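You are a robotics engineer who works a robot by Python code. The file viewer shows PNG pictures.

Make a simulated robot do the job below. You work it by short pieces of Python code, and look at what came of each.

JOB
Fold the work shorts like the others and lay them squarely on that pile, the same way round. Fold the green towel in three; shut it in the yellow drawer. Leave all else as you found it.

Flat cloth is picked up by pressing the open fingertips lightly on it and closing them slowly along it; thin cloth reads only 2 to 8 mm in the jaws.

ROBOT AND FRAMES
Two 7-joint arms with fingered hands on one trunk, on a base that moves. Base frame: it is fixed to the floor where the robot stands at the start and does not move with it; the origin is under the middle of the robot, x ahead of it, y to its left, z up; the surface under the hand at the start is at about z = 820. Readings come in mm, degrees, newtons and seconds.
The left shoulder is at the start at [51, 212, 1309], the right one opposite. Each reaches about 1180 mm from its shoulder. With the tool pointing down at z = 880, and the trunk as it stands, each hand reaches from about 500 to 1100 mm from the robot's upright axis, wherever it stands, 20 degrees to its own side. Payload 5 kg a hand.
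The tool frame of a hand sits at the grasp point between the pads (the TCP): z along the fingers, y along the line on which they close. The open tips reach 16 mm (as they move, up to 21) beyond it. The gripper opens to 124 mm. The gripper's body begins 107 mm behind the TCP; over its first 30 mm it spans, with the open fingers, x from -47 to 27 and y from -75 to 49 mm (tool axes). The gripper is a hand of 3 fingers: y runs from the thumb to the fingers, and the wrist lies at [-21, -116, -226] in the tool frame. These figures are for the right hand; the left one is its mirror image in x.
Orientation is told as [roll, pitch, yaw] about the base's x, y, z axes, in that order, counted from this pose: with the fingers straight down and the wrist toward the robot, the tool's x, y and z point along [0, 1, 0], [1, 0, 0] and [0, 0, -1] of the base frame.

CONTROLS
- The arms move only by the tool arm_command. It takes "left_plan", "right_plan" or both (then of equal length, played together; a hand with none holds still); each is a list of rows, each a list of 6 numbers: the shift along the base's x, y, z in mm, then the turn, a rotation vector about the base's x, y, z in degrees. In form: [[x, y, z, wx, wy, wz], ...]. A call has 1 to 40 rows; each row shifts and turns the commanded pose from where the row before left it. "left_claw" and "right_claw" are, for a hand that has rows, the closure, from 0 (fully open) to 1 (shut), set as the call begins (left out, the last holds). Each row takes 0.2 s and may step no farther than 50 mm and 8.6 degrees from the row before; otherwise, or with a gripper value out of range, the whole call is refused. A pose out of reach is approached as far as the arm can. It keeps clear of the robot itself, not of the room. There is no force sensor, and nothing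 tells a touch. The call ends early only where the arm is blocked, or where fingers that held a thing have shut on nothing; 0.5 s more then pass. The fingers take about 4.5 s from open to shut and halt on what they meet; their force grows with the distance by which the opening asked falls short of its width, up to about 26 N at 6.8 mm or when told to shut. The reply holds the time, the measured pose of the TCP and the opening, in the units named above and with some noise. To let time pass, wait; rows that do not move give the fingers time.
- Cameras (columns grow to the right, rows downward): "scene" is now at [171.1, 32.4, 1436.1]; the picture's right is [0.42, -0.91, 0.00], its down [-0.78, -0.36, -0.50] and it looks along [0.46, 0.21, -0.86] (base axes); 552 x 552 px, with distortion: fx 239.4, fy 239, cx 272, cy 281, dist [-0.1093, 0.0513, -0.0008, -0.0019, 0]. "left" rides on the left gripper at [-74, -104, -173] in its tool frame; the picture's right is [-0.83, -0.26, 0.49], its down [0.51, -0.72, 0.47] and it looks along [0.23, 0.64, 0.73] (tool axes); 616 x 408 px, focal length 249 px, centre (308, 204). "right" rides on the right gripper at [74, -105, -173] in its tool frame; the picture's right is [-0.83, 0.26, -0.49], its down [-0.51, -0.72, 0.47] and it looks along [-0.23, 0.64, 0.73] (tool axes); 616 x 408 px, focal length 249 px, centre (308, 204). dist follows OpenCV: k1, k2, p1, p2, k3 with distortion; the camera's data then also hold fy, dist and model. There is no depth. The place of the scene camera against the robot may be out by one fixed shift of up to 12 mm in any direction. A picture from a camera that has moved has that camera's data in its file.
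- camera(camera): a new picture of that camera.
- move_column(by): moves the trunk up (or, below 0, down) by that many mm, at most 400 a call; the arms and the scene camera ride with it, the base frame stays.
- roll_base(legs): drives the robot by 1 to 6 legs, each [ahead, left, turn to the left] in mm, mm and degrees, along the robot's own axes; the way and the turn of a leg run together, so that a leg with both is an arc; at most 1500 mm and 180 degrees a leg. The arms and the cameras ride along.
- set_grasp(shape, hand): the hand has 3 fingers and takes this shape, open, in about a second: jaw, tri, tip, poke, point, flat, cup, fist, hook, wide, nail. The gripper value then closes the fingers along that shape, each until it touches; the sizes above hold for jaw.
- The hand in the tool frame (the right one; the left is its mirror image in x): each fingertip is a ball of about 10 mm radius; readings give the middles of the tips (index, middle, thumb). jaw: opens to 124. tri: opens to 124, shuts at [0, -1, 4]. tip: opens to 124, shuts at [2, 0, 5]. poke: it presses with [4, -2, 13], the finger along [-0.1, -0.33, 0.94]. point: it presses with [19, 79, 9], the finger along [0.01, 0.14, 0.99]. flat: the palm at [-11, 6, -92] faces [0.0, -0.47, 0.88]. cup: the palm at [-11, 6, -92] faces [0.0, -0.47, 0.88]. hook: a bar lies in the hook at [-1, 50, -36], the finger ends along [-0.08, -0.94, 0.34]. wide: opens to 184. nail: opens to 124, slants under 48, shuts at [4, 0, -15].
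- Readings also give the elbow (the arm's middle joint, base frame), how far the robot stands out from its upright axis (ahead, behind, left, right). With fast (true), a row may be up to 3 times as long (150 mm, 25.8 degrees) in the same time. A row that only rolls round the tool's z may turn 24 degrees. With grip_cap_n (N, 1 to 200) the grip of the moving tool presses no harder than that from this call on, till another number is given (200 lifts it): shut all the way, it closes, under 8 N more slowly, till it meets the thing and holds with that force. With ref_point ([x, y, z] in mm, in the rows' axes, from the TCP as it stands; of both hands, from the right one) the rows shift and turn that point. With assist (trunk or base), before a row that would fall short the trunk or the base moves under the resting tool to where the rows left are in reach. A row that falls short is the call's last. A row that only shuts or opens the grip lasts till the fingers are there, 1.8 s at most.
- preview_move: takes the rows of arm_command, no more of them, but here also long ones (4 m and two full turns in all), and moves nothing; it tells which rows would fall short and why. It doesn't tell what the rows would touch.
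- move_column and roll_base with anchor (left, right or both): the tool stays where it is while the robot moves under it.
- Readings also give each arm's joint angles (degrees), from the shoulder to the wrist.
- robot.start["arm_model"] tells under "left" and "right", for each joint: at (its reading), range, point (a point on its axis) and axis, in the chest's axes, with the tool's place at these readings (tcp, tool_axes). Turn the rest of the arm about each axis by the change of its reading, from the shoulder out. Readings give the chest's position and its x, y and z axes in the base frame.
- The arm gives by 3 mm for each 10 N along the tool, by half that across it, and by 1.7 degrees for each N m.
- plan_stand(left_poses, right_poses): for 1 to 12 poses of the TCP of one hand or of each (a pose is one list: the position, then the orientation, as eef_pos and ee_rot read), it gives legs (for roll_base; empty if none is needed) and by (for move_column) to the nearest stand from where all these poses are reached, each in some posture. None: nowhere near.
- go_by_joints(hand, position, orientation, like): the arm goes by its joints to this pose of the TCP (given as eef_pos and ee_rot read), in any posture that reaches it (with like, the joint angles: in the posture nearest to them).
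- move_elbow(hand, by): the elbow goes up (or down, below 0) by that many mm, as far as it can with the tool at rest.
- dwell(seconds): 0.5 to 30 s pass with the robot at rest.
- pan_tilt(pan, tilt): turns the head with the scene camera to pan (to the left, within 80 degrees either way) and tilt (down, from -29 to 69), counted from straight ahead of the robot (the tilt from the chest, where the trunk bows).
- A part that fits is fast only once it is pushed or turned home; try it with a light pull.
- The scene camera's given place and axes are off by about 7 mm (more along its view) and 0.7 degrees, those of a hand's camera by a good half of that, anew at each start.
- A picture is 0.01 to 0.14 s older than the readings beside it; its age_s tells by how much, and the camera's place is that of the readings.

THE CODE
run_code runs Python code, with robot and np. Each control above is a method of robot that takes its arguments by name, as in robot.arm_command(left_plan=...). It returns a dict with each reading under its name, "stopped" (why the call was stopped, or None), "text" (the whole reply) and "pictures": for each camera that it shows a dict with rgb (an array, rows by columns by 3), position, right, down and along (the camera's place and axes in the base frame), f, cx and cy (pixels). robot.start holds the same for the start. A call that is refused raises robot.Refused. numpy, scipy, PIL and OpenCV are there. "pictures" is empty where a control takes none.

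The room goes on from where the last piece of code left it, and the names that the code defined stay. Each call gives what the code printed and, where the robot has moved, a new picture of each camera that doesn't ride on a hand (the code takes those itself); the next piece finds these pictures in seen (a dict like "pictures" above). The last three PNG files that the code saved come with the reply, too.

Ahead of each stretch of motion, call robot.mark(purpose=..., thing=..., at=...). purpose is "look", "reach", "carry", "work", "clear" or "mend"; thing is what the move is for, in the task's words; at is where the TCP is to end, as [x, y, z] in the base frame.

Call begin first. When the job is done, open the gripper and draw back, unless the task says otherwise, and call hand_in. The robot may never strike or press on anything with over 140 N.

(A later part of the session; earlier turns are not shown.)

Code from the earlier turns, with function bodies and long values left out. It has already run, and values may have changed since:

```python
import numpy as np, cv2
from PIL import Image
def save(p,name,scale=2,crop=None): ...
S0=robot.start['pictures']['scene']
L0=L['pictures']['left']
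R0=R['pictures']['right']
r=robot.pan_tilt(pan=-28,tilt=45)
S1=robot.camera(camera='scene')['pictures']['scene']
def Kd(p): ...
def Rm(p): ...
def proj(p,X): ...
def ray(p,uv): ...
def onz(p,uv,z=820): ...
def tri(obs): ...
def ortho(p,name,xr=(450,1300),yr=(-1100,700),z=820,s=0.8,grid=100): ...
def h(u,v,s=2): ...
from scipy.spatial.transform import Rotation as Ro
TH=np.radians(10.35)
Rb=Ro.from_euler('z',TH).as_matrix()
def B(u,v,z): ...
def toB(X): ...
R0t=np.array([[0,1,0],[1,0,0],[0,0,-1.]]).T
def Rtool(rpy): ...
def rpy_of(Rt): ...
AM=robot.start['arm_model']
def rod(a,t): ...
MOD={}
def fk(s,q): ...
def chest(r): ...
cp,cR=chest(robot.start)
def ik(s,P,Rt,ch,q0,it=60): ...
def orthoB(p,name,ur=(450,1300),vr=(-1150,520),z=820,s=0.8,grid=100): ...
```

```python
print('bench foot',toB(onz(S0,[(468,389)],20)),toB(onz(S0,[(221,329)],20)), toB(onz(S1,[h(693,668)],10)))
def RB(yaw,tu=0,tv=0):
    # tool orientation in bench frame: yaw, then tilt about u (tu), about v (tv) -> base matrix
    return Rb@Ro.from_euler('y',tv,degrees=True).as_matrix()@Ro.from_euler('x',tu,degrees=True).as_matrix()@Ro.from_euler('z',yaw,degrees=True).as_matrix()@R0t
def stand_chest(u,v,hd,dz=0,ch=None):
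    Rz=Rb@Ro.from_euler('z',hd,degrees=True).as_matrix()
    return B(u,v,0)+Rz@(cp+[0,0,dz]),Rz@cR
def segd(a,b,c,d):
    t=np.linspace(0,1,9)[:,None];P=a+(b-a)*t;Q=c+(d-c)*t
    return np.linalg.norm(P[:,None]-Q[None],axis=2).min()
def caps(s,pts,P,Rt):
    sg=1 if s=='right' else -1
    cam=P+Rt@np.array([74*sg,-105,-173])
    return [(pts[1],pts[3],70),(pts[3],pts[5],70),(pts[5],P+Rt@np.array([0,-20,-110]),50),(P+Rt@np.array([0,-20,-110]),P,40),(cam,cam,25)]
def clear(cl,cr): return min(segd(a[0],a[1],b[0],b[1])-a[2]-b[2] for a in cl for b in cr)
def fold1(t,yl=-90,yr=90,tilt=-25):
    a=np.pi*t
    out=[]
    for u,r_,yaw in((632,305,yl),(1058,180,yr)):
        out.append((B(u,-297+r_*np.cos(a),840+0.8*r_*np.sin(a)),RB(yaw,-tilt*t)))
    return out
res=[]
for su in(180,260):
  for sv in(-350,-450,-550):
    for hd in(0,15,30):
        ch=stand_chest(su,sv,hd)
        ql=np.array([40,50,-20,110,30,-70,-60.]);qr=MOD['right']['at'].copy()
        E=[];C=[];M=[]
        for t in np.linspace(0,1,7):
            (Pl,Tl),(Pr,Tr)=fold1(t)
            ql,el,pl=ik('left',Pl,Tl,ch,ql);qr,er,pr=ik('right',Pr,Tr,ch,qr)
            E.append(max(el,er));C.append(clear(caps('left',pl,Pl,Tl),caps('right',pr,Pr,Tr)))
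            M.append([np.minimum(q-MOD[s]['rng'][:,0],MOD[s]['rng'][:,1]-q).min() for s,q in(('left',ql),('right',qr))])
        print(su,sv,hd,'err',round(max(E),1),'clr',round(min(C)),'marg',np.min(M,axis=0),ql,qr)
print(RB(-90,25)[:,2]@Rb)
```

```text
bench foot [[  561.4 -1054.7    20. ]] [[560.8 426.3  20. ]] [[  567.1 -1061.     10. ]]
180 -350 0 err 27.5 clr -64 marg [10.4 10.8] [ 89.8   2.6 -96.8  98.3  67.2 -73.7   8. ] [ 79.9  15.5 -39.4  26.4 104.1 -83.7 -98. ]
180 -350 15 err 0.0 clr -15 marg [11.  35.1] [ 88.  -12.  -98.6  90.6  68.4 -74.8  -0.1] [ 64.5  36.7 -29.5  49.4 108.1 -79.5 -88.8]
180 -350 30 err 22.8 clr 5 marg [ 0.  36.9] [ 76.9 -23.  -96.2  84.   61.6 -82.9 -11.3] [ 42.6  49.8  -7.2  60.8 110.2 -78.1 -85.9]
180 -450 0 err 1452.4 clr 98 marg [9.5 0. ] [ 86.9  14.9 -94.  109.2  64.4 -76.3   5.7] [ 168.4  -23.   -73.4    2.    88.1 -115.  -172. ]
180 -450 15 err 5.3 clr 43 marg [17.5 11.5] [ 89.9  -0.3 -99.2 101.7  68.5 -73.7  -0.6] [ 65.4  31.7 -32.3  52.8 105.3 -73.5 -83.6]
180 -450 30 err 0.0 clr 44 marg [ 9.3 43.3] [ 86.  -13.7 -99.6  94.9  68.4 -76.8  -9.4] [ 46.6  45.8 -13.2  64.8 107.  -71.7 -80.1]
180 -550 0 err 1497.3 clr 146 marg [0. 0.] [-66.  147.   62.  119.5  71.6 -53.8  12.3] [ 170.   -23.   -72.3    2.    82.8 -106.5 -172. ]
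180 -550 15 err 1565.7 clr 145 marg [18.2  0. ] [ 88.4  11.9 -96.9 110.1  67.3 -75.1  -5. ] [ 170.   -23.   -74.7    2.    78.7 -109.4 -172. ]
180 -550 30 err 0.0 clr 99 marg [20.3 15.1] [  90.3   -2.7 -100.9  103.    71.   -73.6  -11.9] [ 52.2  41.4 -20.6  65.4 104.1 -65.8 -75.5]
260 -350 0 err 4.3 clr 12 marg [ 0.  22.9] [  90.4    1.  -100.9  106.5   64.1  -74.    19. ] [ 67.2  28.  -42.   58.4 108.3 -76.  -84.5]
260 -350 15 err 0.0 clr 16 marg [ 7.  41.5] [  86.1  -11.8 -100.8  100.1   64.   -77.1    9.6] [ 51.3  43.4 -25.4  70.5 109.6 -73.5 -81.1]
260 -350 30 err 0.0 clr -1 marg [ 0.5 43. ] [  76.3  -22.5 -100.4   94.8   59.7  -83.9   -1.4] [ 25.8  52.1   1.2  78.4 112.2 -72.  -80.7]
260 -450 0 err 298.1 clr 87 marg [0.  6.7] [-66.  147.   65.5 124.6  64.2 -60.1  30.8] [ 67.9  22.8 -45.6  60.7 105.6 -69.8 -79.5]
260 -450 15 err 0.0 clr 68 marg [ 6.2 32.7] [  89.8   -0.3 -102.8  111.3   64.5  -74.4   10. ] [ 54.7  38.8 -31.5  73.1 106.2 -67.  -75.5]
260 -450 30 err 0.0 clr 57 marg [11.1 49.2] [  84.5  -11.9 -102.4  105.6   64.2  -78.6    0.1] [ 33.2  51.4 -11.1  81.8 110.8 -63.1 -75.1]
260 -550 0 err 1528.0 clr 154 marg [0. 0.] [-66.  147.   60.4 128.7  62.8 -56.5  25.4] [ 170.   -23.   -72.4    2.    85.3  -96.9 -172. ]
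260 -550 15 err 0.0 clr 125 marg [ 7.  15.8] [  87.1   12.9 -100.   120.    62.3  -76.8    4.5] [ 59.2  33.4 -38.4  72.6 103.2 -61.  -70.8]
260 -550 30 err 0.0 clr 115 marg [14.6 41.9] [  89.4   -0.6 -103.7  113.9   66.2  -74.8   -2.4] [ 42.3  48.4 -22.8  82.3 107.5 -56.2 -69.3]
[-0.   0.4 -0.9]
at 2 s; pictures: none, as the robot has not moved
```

```python
from scipy.spatial.transform import Slerp
from scipy.interpolate import PchipInterpolator
LAST=r
def pose(s,r=None):
    r=r or LAST
    return np.array(r[s+'_eef_pos'],float),Rtool(r[s+'_ee_rot'])
CMD={s:pose(s) for s in('left','right')}
def sync(*ss):
    for s in ss or('left','right'): CMD[s]=pose(s)
def curve(s,wps,smooth=True):
    P=np.array([CMD[s][0]]+[w[0] for w in wps]);Rs=[CMD[s][1]]+[w[1] for w in wps]
    d=[max(np.linalg.norm(P[i+1]-P[i])/50,np.degrees(Ro.from_matrix(Rs[i+1]@Rs[i].T).magnitude())/8.6,1e-3) for i in range(len(wps))]
    t=np.r_[0,np.cumsum(d)];L_=t[-1];t/=L_
    f=PchipInterpolator(t,P) if smooth and len(wps)>1 else (lambda x:np.stack([np.interp(x,t,P[:,k]) for k in range(3)],-1))
    sl=Slerp(t,Ro.from_matrix(np.array(Rs)))
    return f,sl,L_
def rows_from(s,Ps,Rs):
    p,Rr=CMD[s];rows=[]
    for P,T in zip(Ps,Rs):
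        rows.append([float(x) for x in np.r_[P-p,Ro.from_matrix(T@Rr.T).as_rotvec(degrees=True)]]);p,Rr=P,T
    return rows
def okrows(rows):
    a=np.array(rows);return np.linalg.norm(a[:,:3],axis=1).max()<=49.5 and np.linalg.norm(a[:,3:],axis=1).max()<=8.5
def plan(left=None,right=None,n=None,speed=0.9,ease=0.3):
    cv={s:curve(s,w) for s,w in(('left',left),('right',right)) if w}
    n=n or max(1,int(np.ceil(max(c[2] for c in cv.values())/speed)))
    while True:
        x=np.arange(1,n+1)/n;x=np.clip((1-ease)*x+ease*(3*x*x-2*x**3),0,1)
        out={s:(c[0](x),c[1](x).as_matrix()) for s,c in cv.items()}
        if all(okrows(rows_from(s,*o)) for s,o in out.items()):return out
        n+=1
def brief(r):
    print('t',r['time_s'],'stopped',r['stopped'])
    for s in('left','right'):
        P,T=pose(s,r)
        print(' ',s,'uvz',toB(P),'dev',toB(P-CMD[s][0]),'rot',rpy_of(Rb.T@T),'w',r[s+'_grip_width'],'q',r[s+'_joint angles'],'elb',toB(r[s+'_elbow']).round())
def run(out,quiet=False,**kw):
    global LAST
    a={s+'_plan':rows_from(s,*o) for s,o in out.items()}
    r=robot.arm_command(**a,**kw);LAST=r
    for s,o in out.items():CMD[s]=(np.array(o[0][-1]),np.array(o[1][-1]))
    if not quiet:
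        brief(r)
        extra=[l for l in r['text'].split('\n') if not any(l.startswith(k) for k in('time_s','left_','right_','trunk','robot x','stands','chest','head'))]
        if extra:print(extra)
    return r
def prev(out):
    r=robot.preview_move(**{s+'_plan':rows_from(s,*o) for s,o in out.items()});print(r['text'] if isinstance(r,dict) and 'text' in r else r);return r
def cam(n): return robot.camera(camera=n)['pictures'][n]
# left: its ready pose relative to the coming stand
SU,SV,HD=240,-540,27
Rs_=Rb@Ro.from_euler('z',HD,degrees=True).as_matrix()
Rnow=Ro.from_euler('z',-0.3,degrees=True).as_matrix()
Pl=Rnow@Rs_.T@(B(625,0,930)-B(SU,SV,0));Tl=Rnow@Rs_.T@RB(-90)
print(Pl,rpy_of(Tl))
out=plan(left=[(np.array([400,338,900.]),Rtool([0,0,-15])),(Pl,Tl)],right=[(np.array([830,-120,915.]),Rtool([0,0,-12])),(B(620,-700,905),RB(-68))])
print(len(out['left'][0]));pr=prev(out)
```

```text
[589.8 303.3 930. ] [   0.     0.  -117.3]
16
left hand would fall short: row 1, 2 (row 1: joint 4 at its end (1 is at the shoulder); short by 6.0 mm and 1.0 degrees; another posture of the arm reaches the last pose; with assist the robot looks for a place from which the rows are in reach)
left fingertips at the last pose, as now bent (base frame): [[549.0, 244.0, 926.0], [571.0, 233.0, 925.0], [623.0, 367.0, 928.0]]
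right fingertips at the last pose, as now bent (base frame): [[781.0, -632.0, 901.0], [760.0, -647.0, 900.0], [697.0, -516.0, 903.0]]
at 2 s; pictures: scene
```

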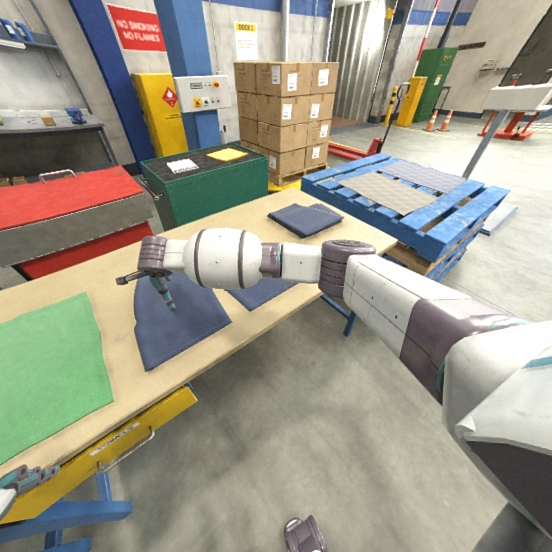

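```python
out=plan(left=[(np.array([398,378,872.]),Rtool([0,0,-14])),(np.array([480,375,920.]),Rtool([0,0,-50])),(Pl,Tl)],right=[(np.array([830,-120,915.]),Rtool([0,0,-12])),(B(620,-700,905),RB(-68))])
pr=prev(out)
if 'fall short' not in pr['text']:
    robot.mark(purpose="look",thing="pile of folded shorts",at=list(B(620,-700,905)))
    r=run(out)
    R1=cam('right');L1=cam('left');S2=cam('scene')
    save(R1,'r.png',2);save(L1,'l.png',2);orthoB(S2,'o0.png',z=825)
```

```text
every row is in reach
left fingertips at the last pose, as now bent (base frame): [[549.0, 244.0, 926.0], [571.0, 233.0, 925.0], [623.0, 367.0, 928.0]]
right fingertips at the last pose, as now bent (base frame): [[781.0, -632.0, 901.0], [760.0, -647.0, 900.0], [697.0, -516.0, 903.0]]
t 5.3 stopped None
  left uvz [634.5 192.1 930.1] dev [-0.1 -0.3  0.1] rot [  -0.1    0.  -127.7] w 123.5 q [55.5, 49.9, -31.3, 98.2, 97.2, -101.6, -81.6] elb [ 360.  509. 1065.]
  right uvz [ 619.9 -700.7  905. ] dev [-0.1 -0.7  0. ] rot [ -0.1  -0.1 -68. ] w 123.7 q [73.6, 66.0, -63.3, 92.3, 38.3, -79.7, 87.0] elb [ 123. -669. 1189.]
["left joints allow a turn about the tool's z of: [110.0, -160.0]", "right joints allow a turn about the tool's z of: [110.0, -220.0]"]
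at 5 s; pictures: scene, r.png, l.png, o0.png
```

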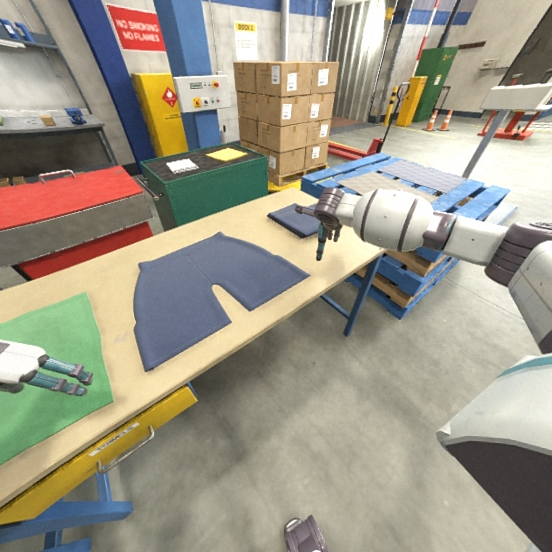

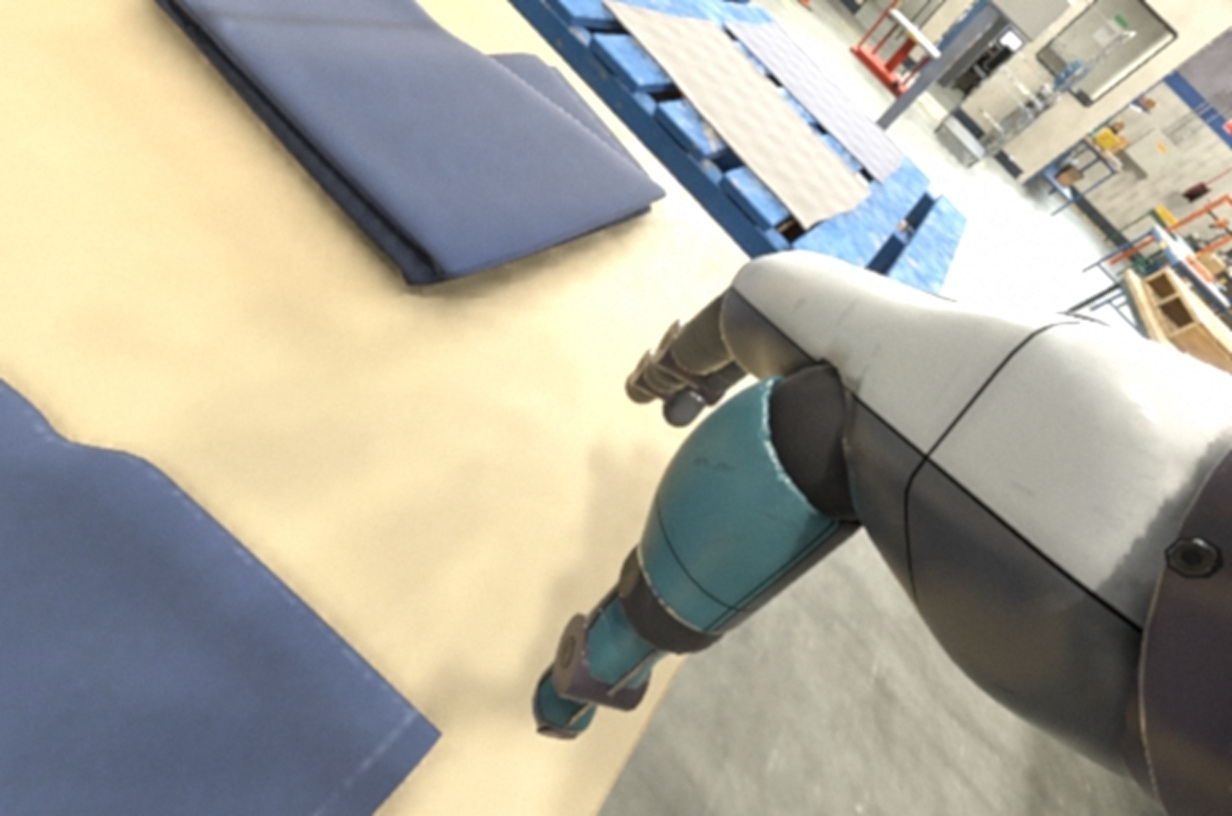

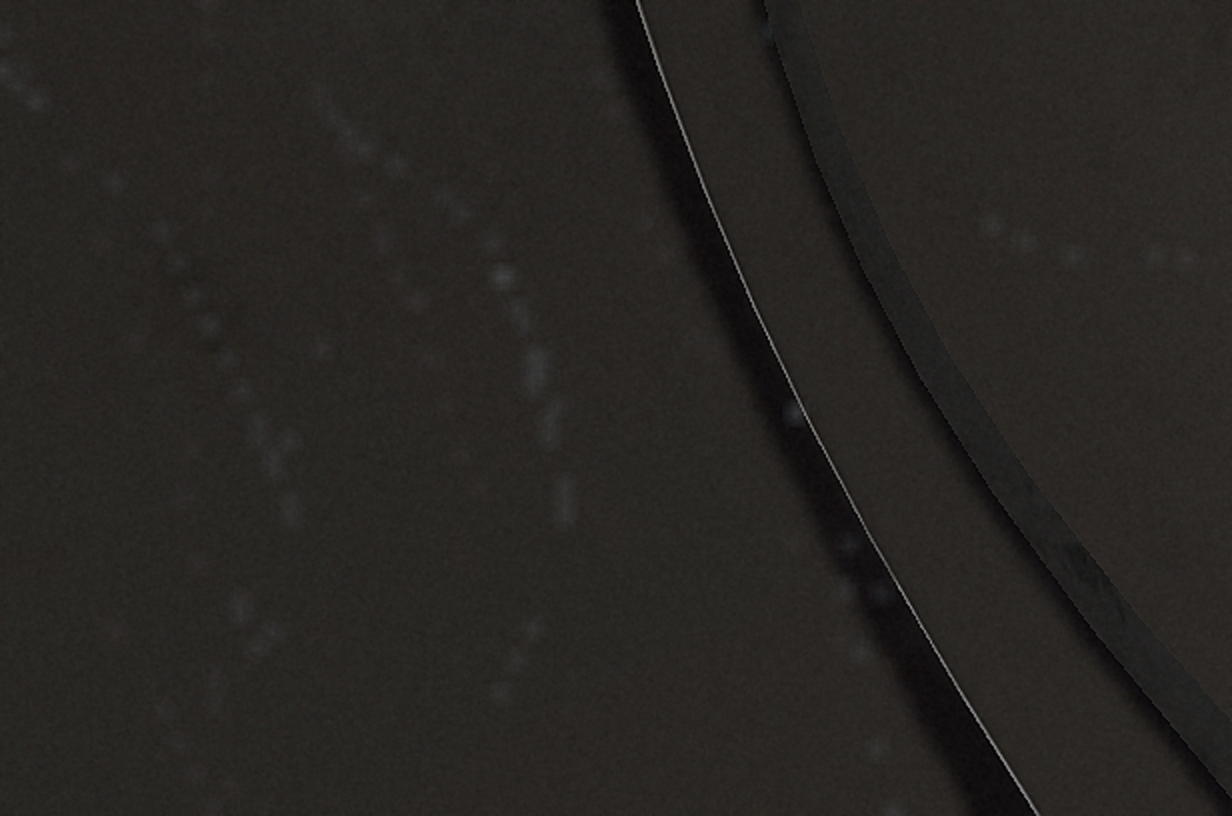

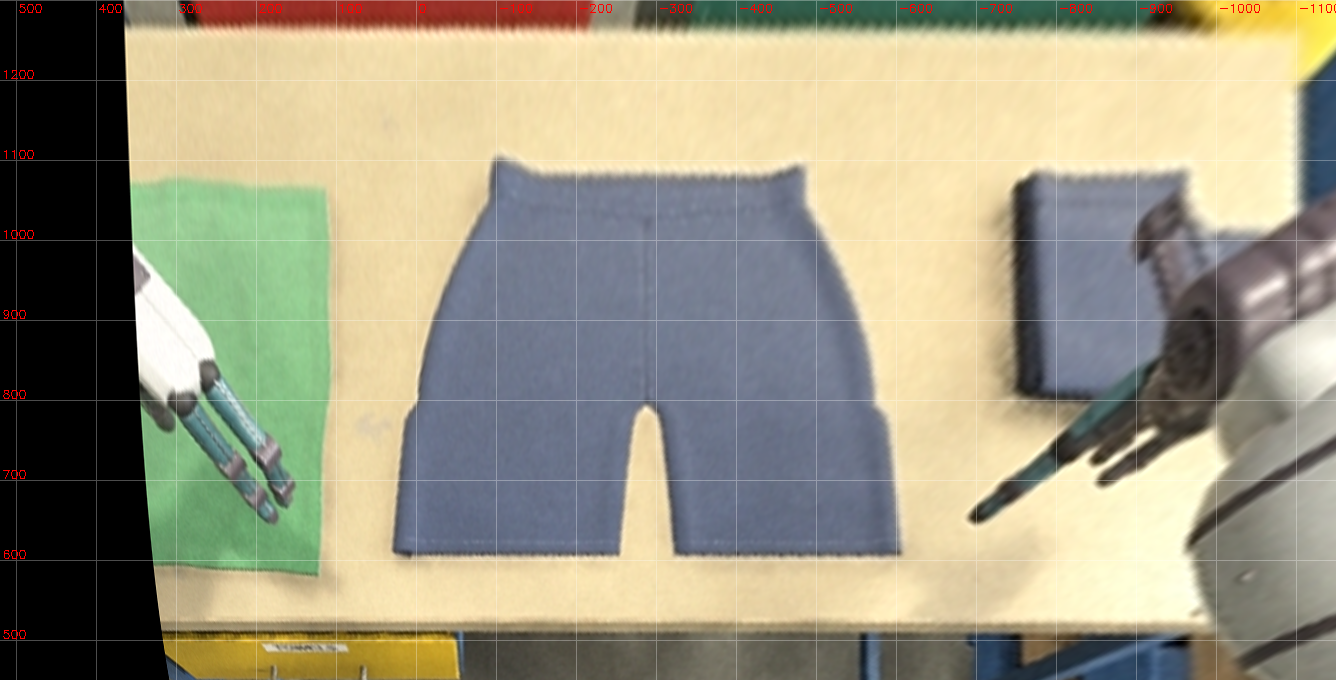

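```python
def avg(n,k=6):
    ps=[cam(n) for _ in range(k)];p=dict(ps[-1]);p['rgb']=np.mean([q['rgb'] for q in ps],0).round().astype(np.uint8);return p
R1=avg('right',8)
g=(255*(R1['rgb']/255.)**0.5).astype(np.uint8)
save(g,'c.png',5,(60,0,350,165))
save(g,'c2.png',12,(140,70,260,155))
orthoB(R1,'o1.png',ur=(550,1150),vr=(-1120,-520),z=843,s=1.6,grid=50)
print('top NL',toB(tri([(R1,h(440,277)),(S1,np.array([255+405/8-.5,180+447/8-.5]))])[0]))
print('top NR',tri([(R1,h(665,194)),(S1,np.array([255+712/8-.5,180+298/8-.5]))]),toB(tri([(R1,h(665,194)),(S1,np.array([255+712/8-.5,180+298/8-.5]))])[0]))
print('bot NL',toB(onz(R1,[h(410,286)],821)),'bot NR',toB(onz(R1,[h(650,211)],821)))
for z in(830,840,850):print(z,toB(onz(R1,[h(440,277),h(665,194),h(532,55),h(556,70),h(490,56)],z)))
print('hemR',toB(tri([(R1,h(441,735)),(S2,h(310,275,1))])[0]),toB(onz(R1,[h(441,735)],825)))
```

```text
top NL [ 779.2 -746.2  857.1]
top NR (array([ 942.1, -846. ,  862.5]), [array([ 0.2, -0.4]), array([-0. ,  0.2])]) [  774.8 -1001.5   862.5]
bot NL [[ 800.5 -754.6  821. ]] bot NR [[  786.5 -1034.    821. ]]
830 [[  793.8  -770.1   830. ]
 [  793.  -1063.6   830. ]
 [  992.5 -1055.    830. ]
 [  970.7 -1071.3   830. ]
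 [  990.5  -993.2   830. ]]
840 [[  788.   -762.3   840. ]
 [  787.2 -1044.    840. ]
 [  978.6 -1035.7   840. ]
 [  957.7 -1051.4   840. ]
 [  976.7  -976.4   840. ]]
850 [[  782.1  -754.5   850. ]
 [  781.4 -1024.3   850. ]
 [  964.8 -1016.4   850. ]
 [  944.8 -1031.5   850. ]
 [  963.   -959.6   850. ]]
hemR [ 603.8 -608.5  826.6] [[ 600.8 -612.1  825. ]]
at 5 s; pictures: c.png, c2.png, o1.png
```

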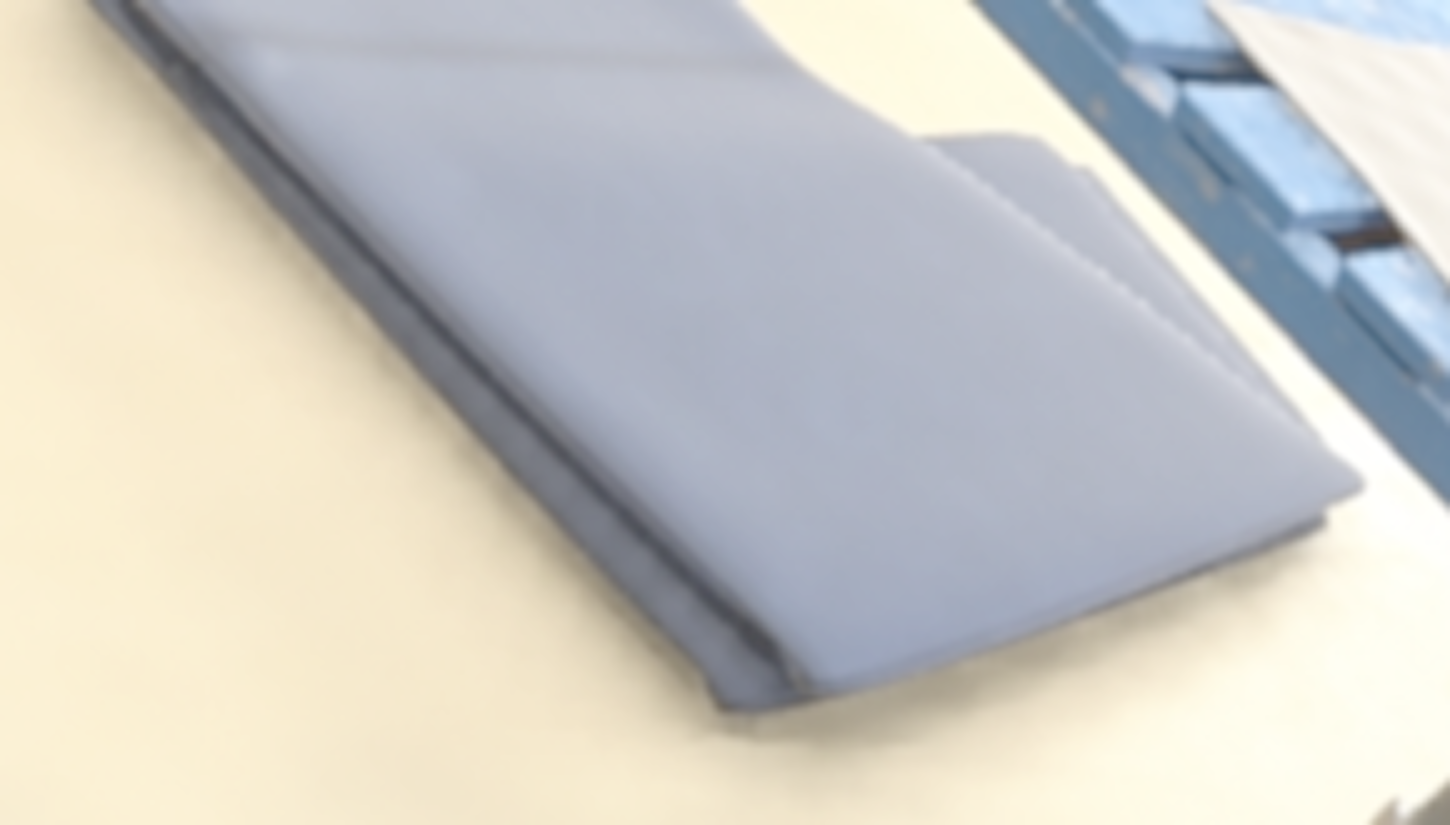

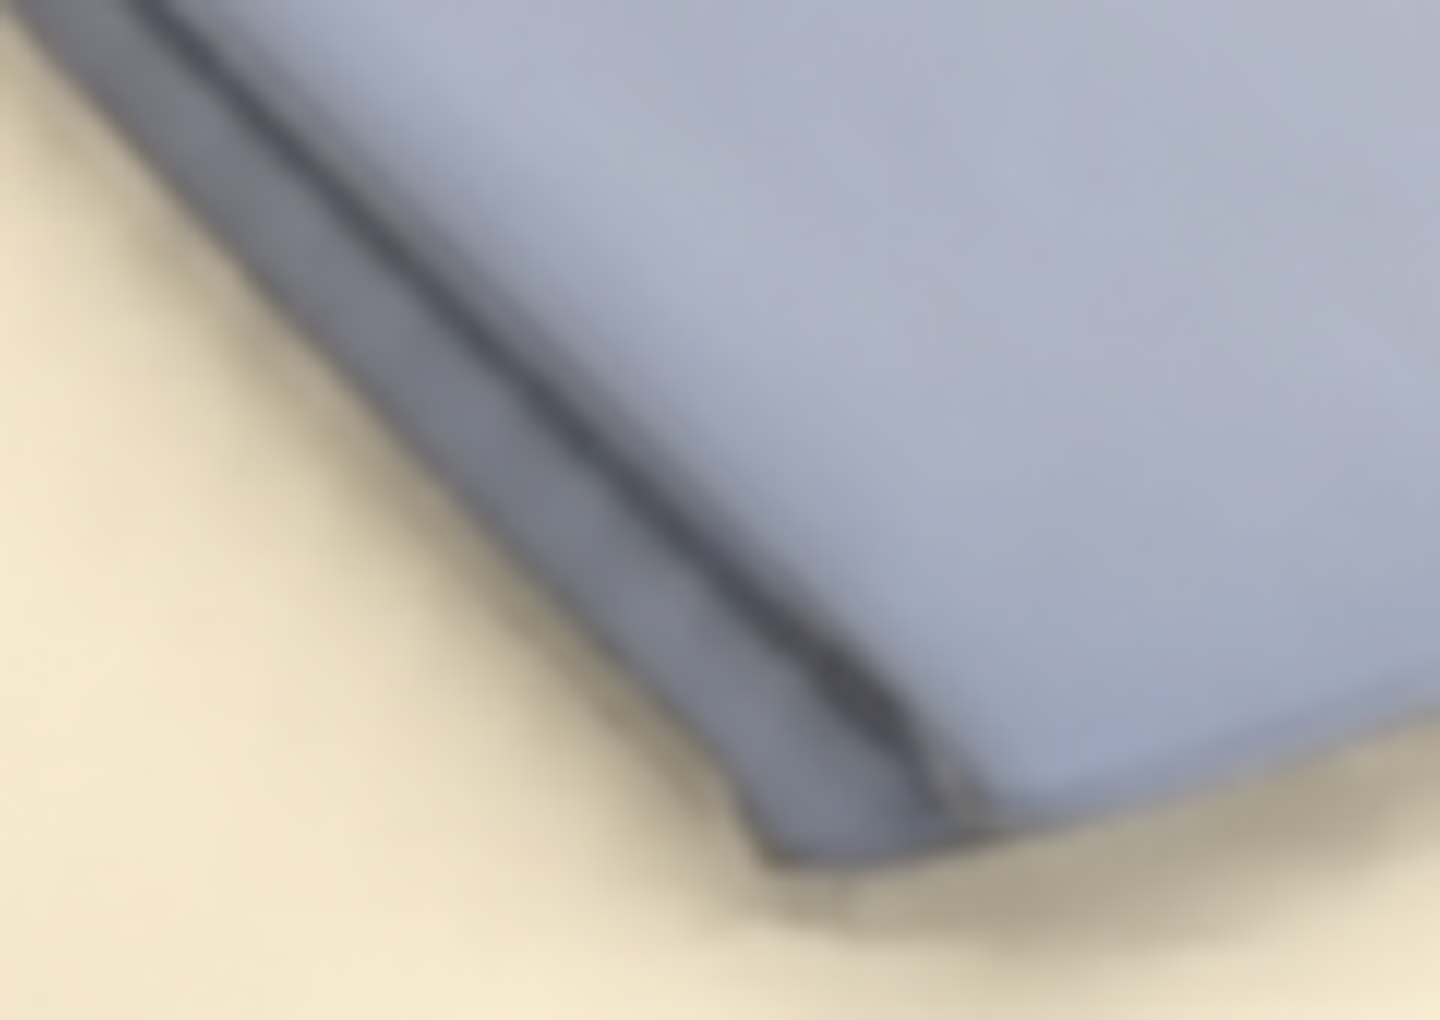

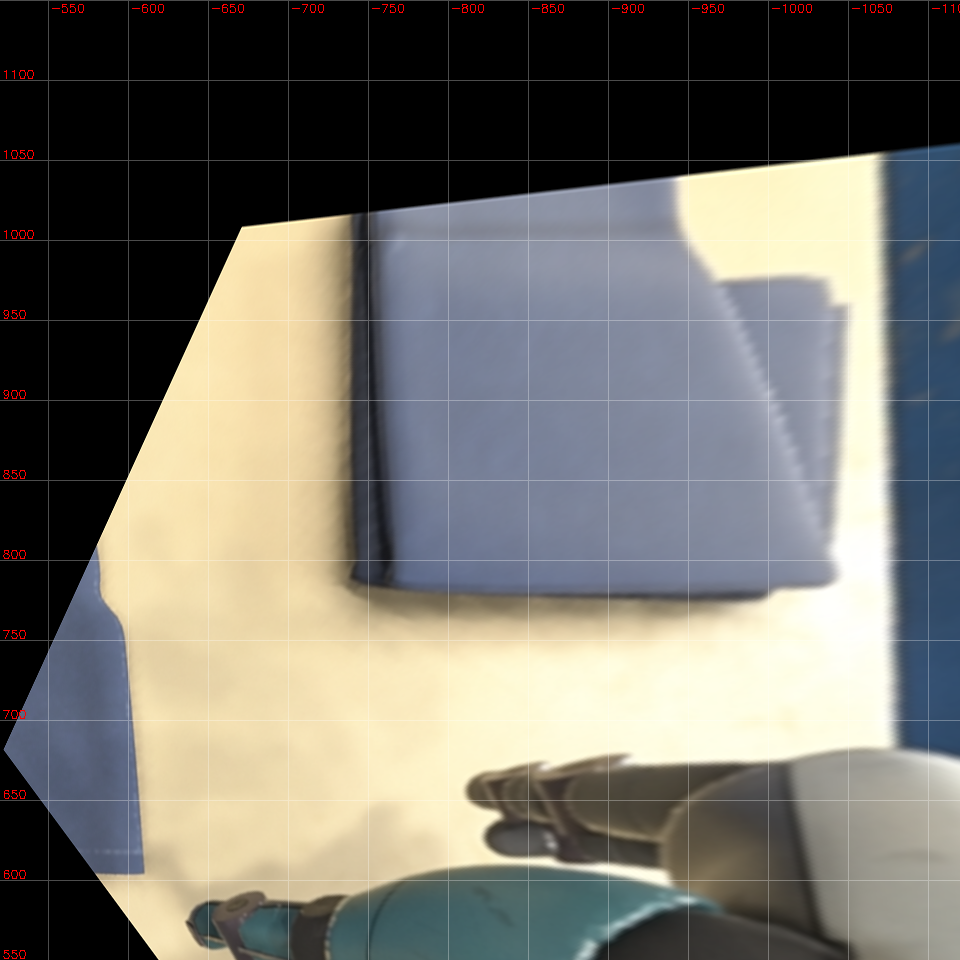

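```python
def camfor(s,P,T):
    sg=1 if s=='right' else -1
    ref=R1 if s=='right' else L0
    Pr,Tr=(pose('right',REFR) if s=='right' else pose('left',robot.start))
    q=dict(ref);q['position']=P+T@Tr.T@(ref['position']-Pr)
    for k in('right','down','along'):q[k]=T@Tr.T@ref[k]
    return q
REFR=dict(LAST)
def RP(yaw,pitch=0,roll=0):
    # bench yaw, then pitch (fingers swing ahead, away from wrist side), roll about hand's forward line
    return Rb@Ro.from_euler('z',yaw,degrees=True).as_matrix()@Ro.from_euler('y',-pitch,degrees=True).as_matrix()@Ro.from_euler('x',roll,degrees=True).as_matrix()@R0t
pts=[B(779,-745,857),B(779,-1010,857),B(779,-745,820),B(779,-1030,820),B(1030,-745,857),B(970,-1065,840)]
for P,T in((B(620,-930,895),RP(-52,45)),(B(600,-900,890),RP(-58,45)),(B(640,-980,895),RP(-45,45))):
    q=camfor('right',P,T);print(toB(q['position']),(proj(q,pts)*2).round().tolist(),'thumb z',(P+T@[0,-72,2])[2]-10)
print(toB(tri([(R1,h(410,286)),(S1,np.array([255+372/8-.5,180+466/8-.5]))])[0]))
```

```text
[ 555.8 -729.7  943.7] [[-311.0, 239.0], [465.0, 419.0], [-378.0, 378.0], [457.0, 465.0], [-300.0, 25.0], [369.0, 340.0]] thumb z 832.6740981921955
[ 557.1 -694.1  938.7] [[-201.0, 241.0], [452.0, 394.0], [-264.0, 367.0], [443.0, 437.0], [-365.0, -16.0], [344.0, 317.0]] thumb z 827.6740981921955
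[ 551.9 -789.   943.7] [[-682.0, 136.0], [454.0, 431.0], [-757.0, 317.0], [448.0, 484.0], [-303.0, 21.0], [379.0, 353.0]] thumb z 832.6740981921955
[ 790.9 -736.3  841.8]
at 5 s; pictures: none, as the robot has not moved
```

```python
for yaw in(-25,-35,-45):
  for pit in(25,40):
    for P in(B(660,-930,895),B(620,-900,890),B(640,-1000,895)):
        T=RP(yaw,pit);q=camfor('right',P,T);print(yaw,pit,toB(P),toB(q['position']).round(),(proj(q,pts[:4])*2).round().astype(int).tolist(),'thumb z',round((P+T@[0,-72,2])[2]-10))
```

```text
-25 25 [ 660. -930.  895.] [ 538. -793. 1008.] [[127, 276], [621, 433], [112, 347], [614, 473]] thumb z 853
-25 25 [ 620. -900.  890.] [ 498. -763. 1003.] [[240, 258], [637, 404], [222, 318], [629, 442]] thumb z 848
-25 25 [  640. -1000.   895.] [ 518. -863. 1008.] [[-118, 167], [531, 387], [-116, 256], [530, 434]] thumb z 853
-25 40 [ 660. -930.  895.] [ 516. -783.  961.] [[99, 296], [593, 478], [63, 375], [586, 524]] thumb z 837
-25 40 [ 620. -900.  890.] [ 476. -753.  956.] [[214, 295], [603, 456], [182, 359], [596, 498]] thumb z 832
-25 40 [  640. -1000.   895.] [ 496. -853.  961.] [[-160, 177], [504, 433], [-193, 272], [500, 485]] thumb z 837
-35 25 [ 660. -930.  895.] [ 563. -774. 1008.] [[18, 298], [592, 414], [10, 381], [585, 453]] thumb z 853
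-35 25 [ 620. -900.  890.] [ 523. -744. 1003.] [[153, 260], [602, 381], [137, 329], [595, 418]] thumb z 848
-35 25 [  640. -1000.   895.] [ 543. -844. 1008.] [[-371, 175], [499, 376], [-343, 291], [499, 423]] thumb z 853
-35 40 [ 660. -930.  895.] [ 544. -760.  961.] [[-14, 297], [564, 460], [-54, 393], [556, 505]] thumb z 837
-35 40 [ 620. -900.  890.] [ 504. -730.  956.] [[128, 284], [568, 434], [93, 359], [561, 475]] thumb z 832
-35 40 [  640. -1000.   895.] [ 524. -830.  961.] [[-446, 139], [471, 421], [-480, 273], [468, 473]] thumb z 837
-45 25 [ 660. -930.  895.] [ 592. -759. 1008.] [[-116, 344], [562, 398], [-114, 440], [555, 435]] thumb z 853
-45 25 [ 620. -900.  890.] [ 552. -729. 1003.] [[48, 274], [566, 360], [38, 356], [559, 397]] thumb z 848
-45 25 [  640. -1000.   895.] [ 572. -829. 1008.] [[-798, 220], [464, 369], [-699, 377], [465, 414]] thumb z 853
-45 40 [ 660. -930.  895.] [ 575. -743.  961.] [[-162, 313], [533, 444], [-207, 436], [524, 488]] thumb z 837
-45 40 [ 620. -900.  890.] [ 535. -713.  956.] [[22, 279], [531, 414], [-18, 371], [524, 455]] thumb z 832
-45 40 [  640. -1000.   895.] [ 555. -813.  961.] [[-1004, 92], [438, 411], [-1018, 305], [435, 464]] thumb z 837
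at 5 s; pictures: none, as the robot has not moved
```

```python
out=plan(right=[(B(615,-900,895),RP(-41,42))])
pr=robot.preview_move(right_plan=rows_from('right',*out['right']));print(pr['text'])
if 'fall short' not in pr['text']:
    robot.mark(purpose="look",thing="pile of folded shorts",at=list(B(615,-900,895)))
    r=run(out)
    R2=avg('right',10)
    save(R2,'r.png',2)
    g=(255*(R2['rgb']/255.)**0.5).astype(np.uint8)
    save(g,'c.png',5,(0,60,300,250))
```

```text
every row is in reach
right fingertips at the last pose, as now bent (base frame): [[819.0, -795.0, 939.0], [807.0, -817.0, 939.0], [722.0, -748.0, 845.0]]
t 7.3 stopped None
  left uvz [634.6 192.5 930.4] dev [-0.1  0.1  0.4] rot [   0.     0.  -127.7] w 123.5 q [55.5, 49.9, -31.1, 98.4, 97.2, -101.6, -81.4] elb [ 360.  509. 1064.]
  right uvz [ 614.3 -900.5  894.6] dev [-0.7 -0.5 -0.4] rot [  0.1 -41.9 -41.2] w 123.8 q [55.9, 74.3, -62.2, 79.5, -28.1, -36.1, 120.8] elb [  36. -682. 1189.]
["right joints allow a turn about the tool's z of: [230.0, -30.0]"]
at 7 s; pictures: scene, r.png, c.png
```

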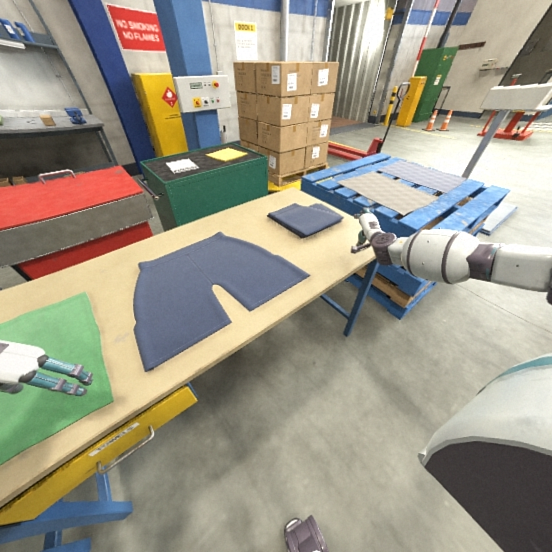

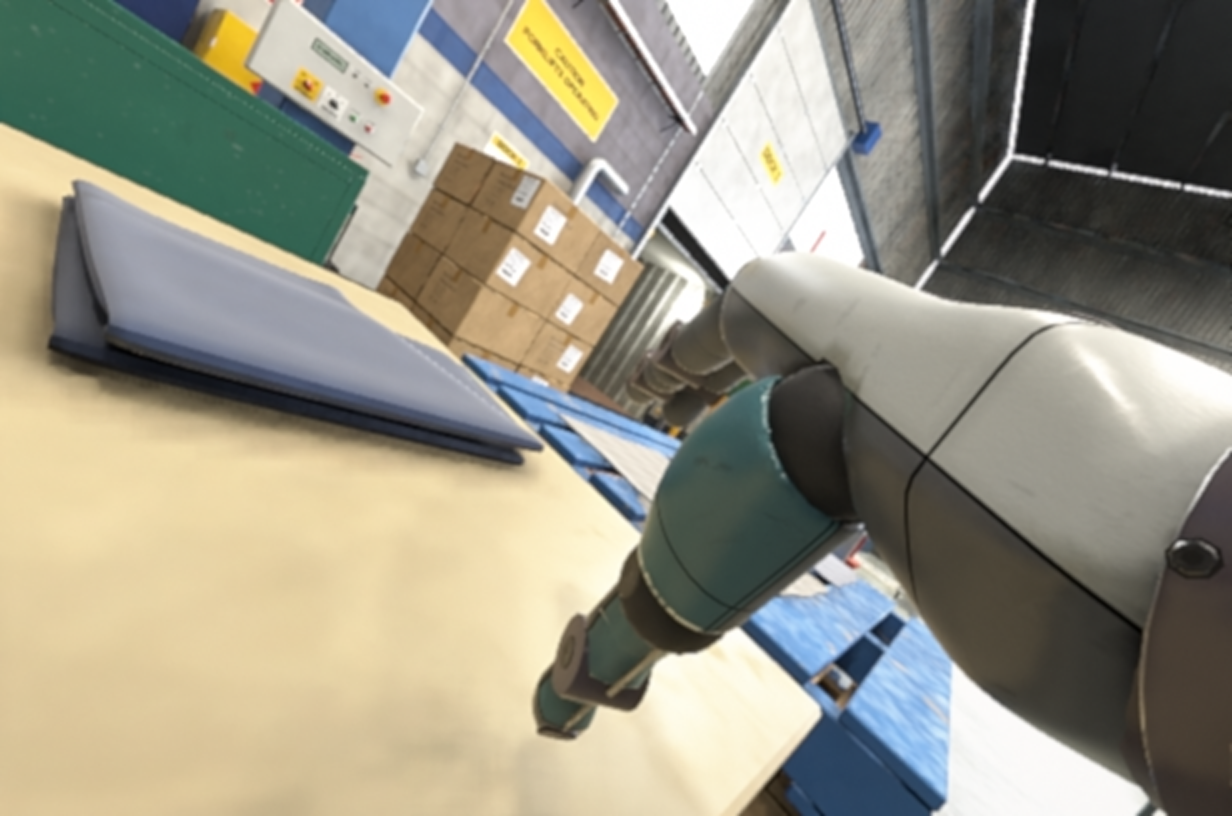

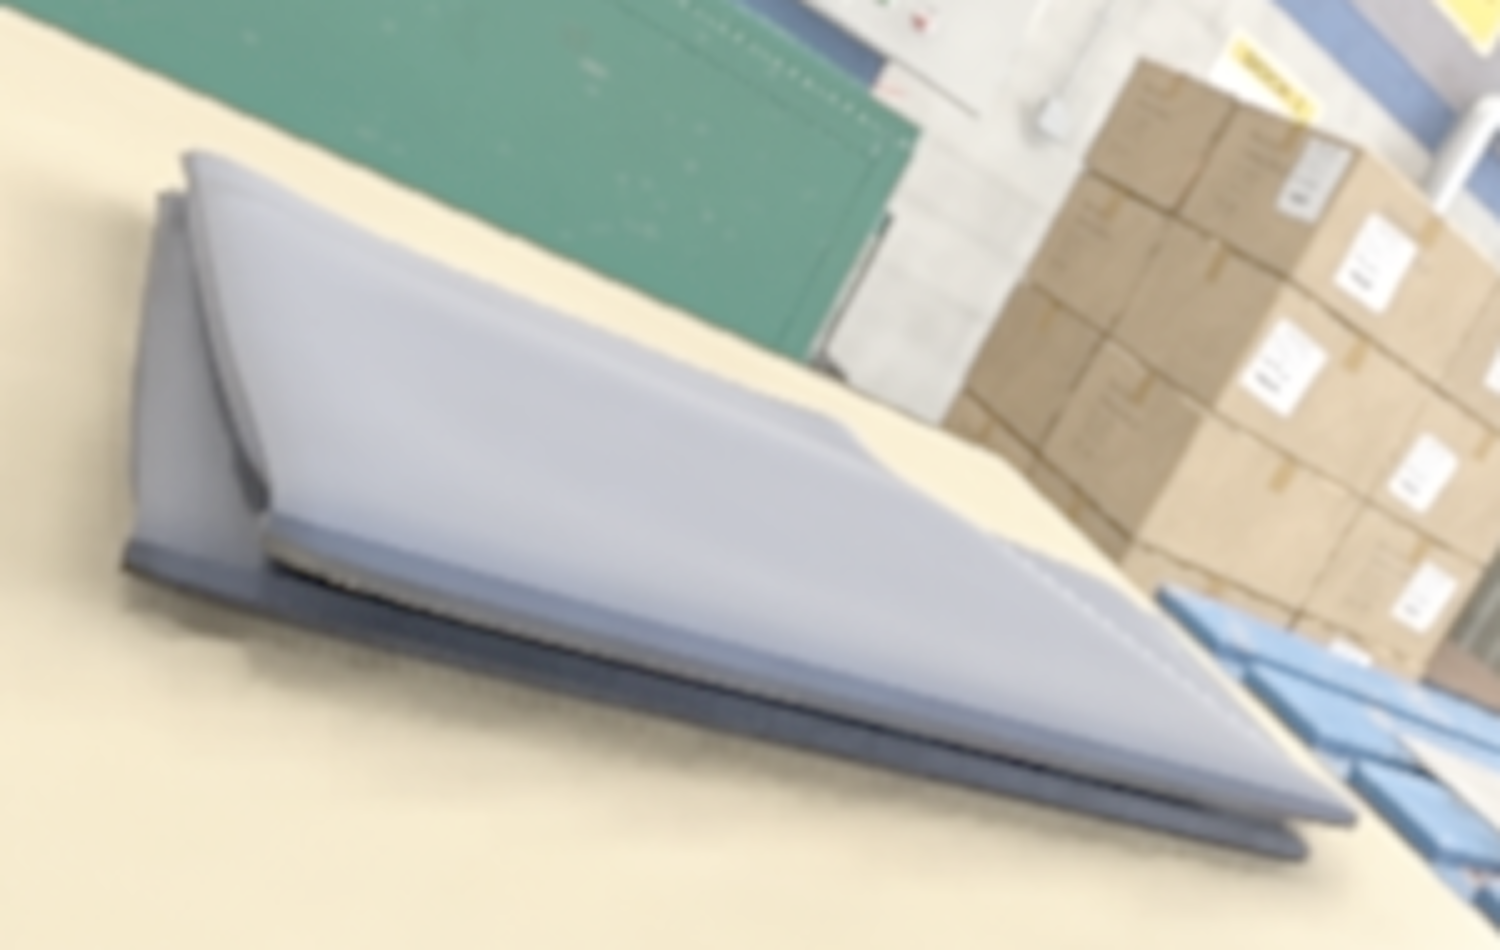

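```python
def c5(x,y): return np.array([(x+.5)/5-.5,60+(y+.5)/5-.5])
def c1(x,y): return np.array([60+(x+.5)/5-.5,(y+.5)/5-.5])
def c8(x,y): return np.array([255+(x+.5)/8-.5,180+(y+.5)/8-.5])
for nm,obs in dict(topNL=[(R2,c5(268,535)),(R1,c1(805,692))],topNR=[(R2,c5(1356,820)),(R1,c1(1365,486)),(S1,c8(712,298))],
   lowNL=[(R2,c5(124,560)),(R1,c1(722,708))],lowNR=[(R2,c5(1306,853)),(R1,c1(1326,522)),(S1,c8(697,325))],
   topFL=[(R2,c5(187,155)),(S1,c8(120,265))],lowFL=[(R2,c5(160,195)),(S1,c8(98,290))],waistR=[(R2,c5(835,420)),(S1,c8(322,184))],leg=[(R2,c5(1120,580)),(R1,c1(1040,138))]).items():
    X,e=tri(obs);print(nm,toB(X),e)
S3=avg('scene',8)
orthoB(S3,'o1.png',ur=(700,1150),vr=(-1120,-670),z=852,s=2,grid=50)
save((255*(R2['rgb']/255.)**0.6).astype(np.uint8),'c.png',12,(170,150,290,245))
save((255*(R2['rgb']/255.)**0.6).astype(np.uint8),'c2.png',10,(10,80,130,200))
```

```text
topNL [ 787.4 -763.1  841.3] [array([-0.7,  0.2]), array([ 0.2, -0.3])]
topNR [  785.9 -1030.6   845.4] [array([-0.8, -2.1]), array([-1.7, -0.5]), array([1.2, 0.4])]
lowNL [ 799.8 -751.6  825.9] [array([ 0.4, -0.1]), array([-0.1,  0.2])]
lowNR [  786.9 -1020.4   828.8] [array([-0.4, -1.9]), array([-1.5, -0.5]), array([1. , 0.5])]
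topFL [1059.6 -760.1  838.7] [array([ 1.9, -0.7]), array([-0.2,  0.4])]
lowFL [1078.6 -757.9  816.9] [array([-1. ,  0.4]), array([ 0.1, -0.3])]
waistR [1068.8 -947.6  838. ] [array([-0.7,  0.2]), array([ 0.1, -0.2])]
leg [  977.3 -1040.4   842. ] [array([-0.6,  0.3]), array([ 0.6, -0.4])]
at 7 s; pictures: o1.png, c.png, c2.png
```

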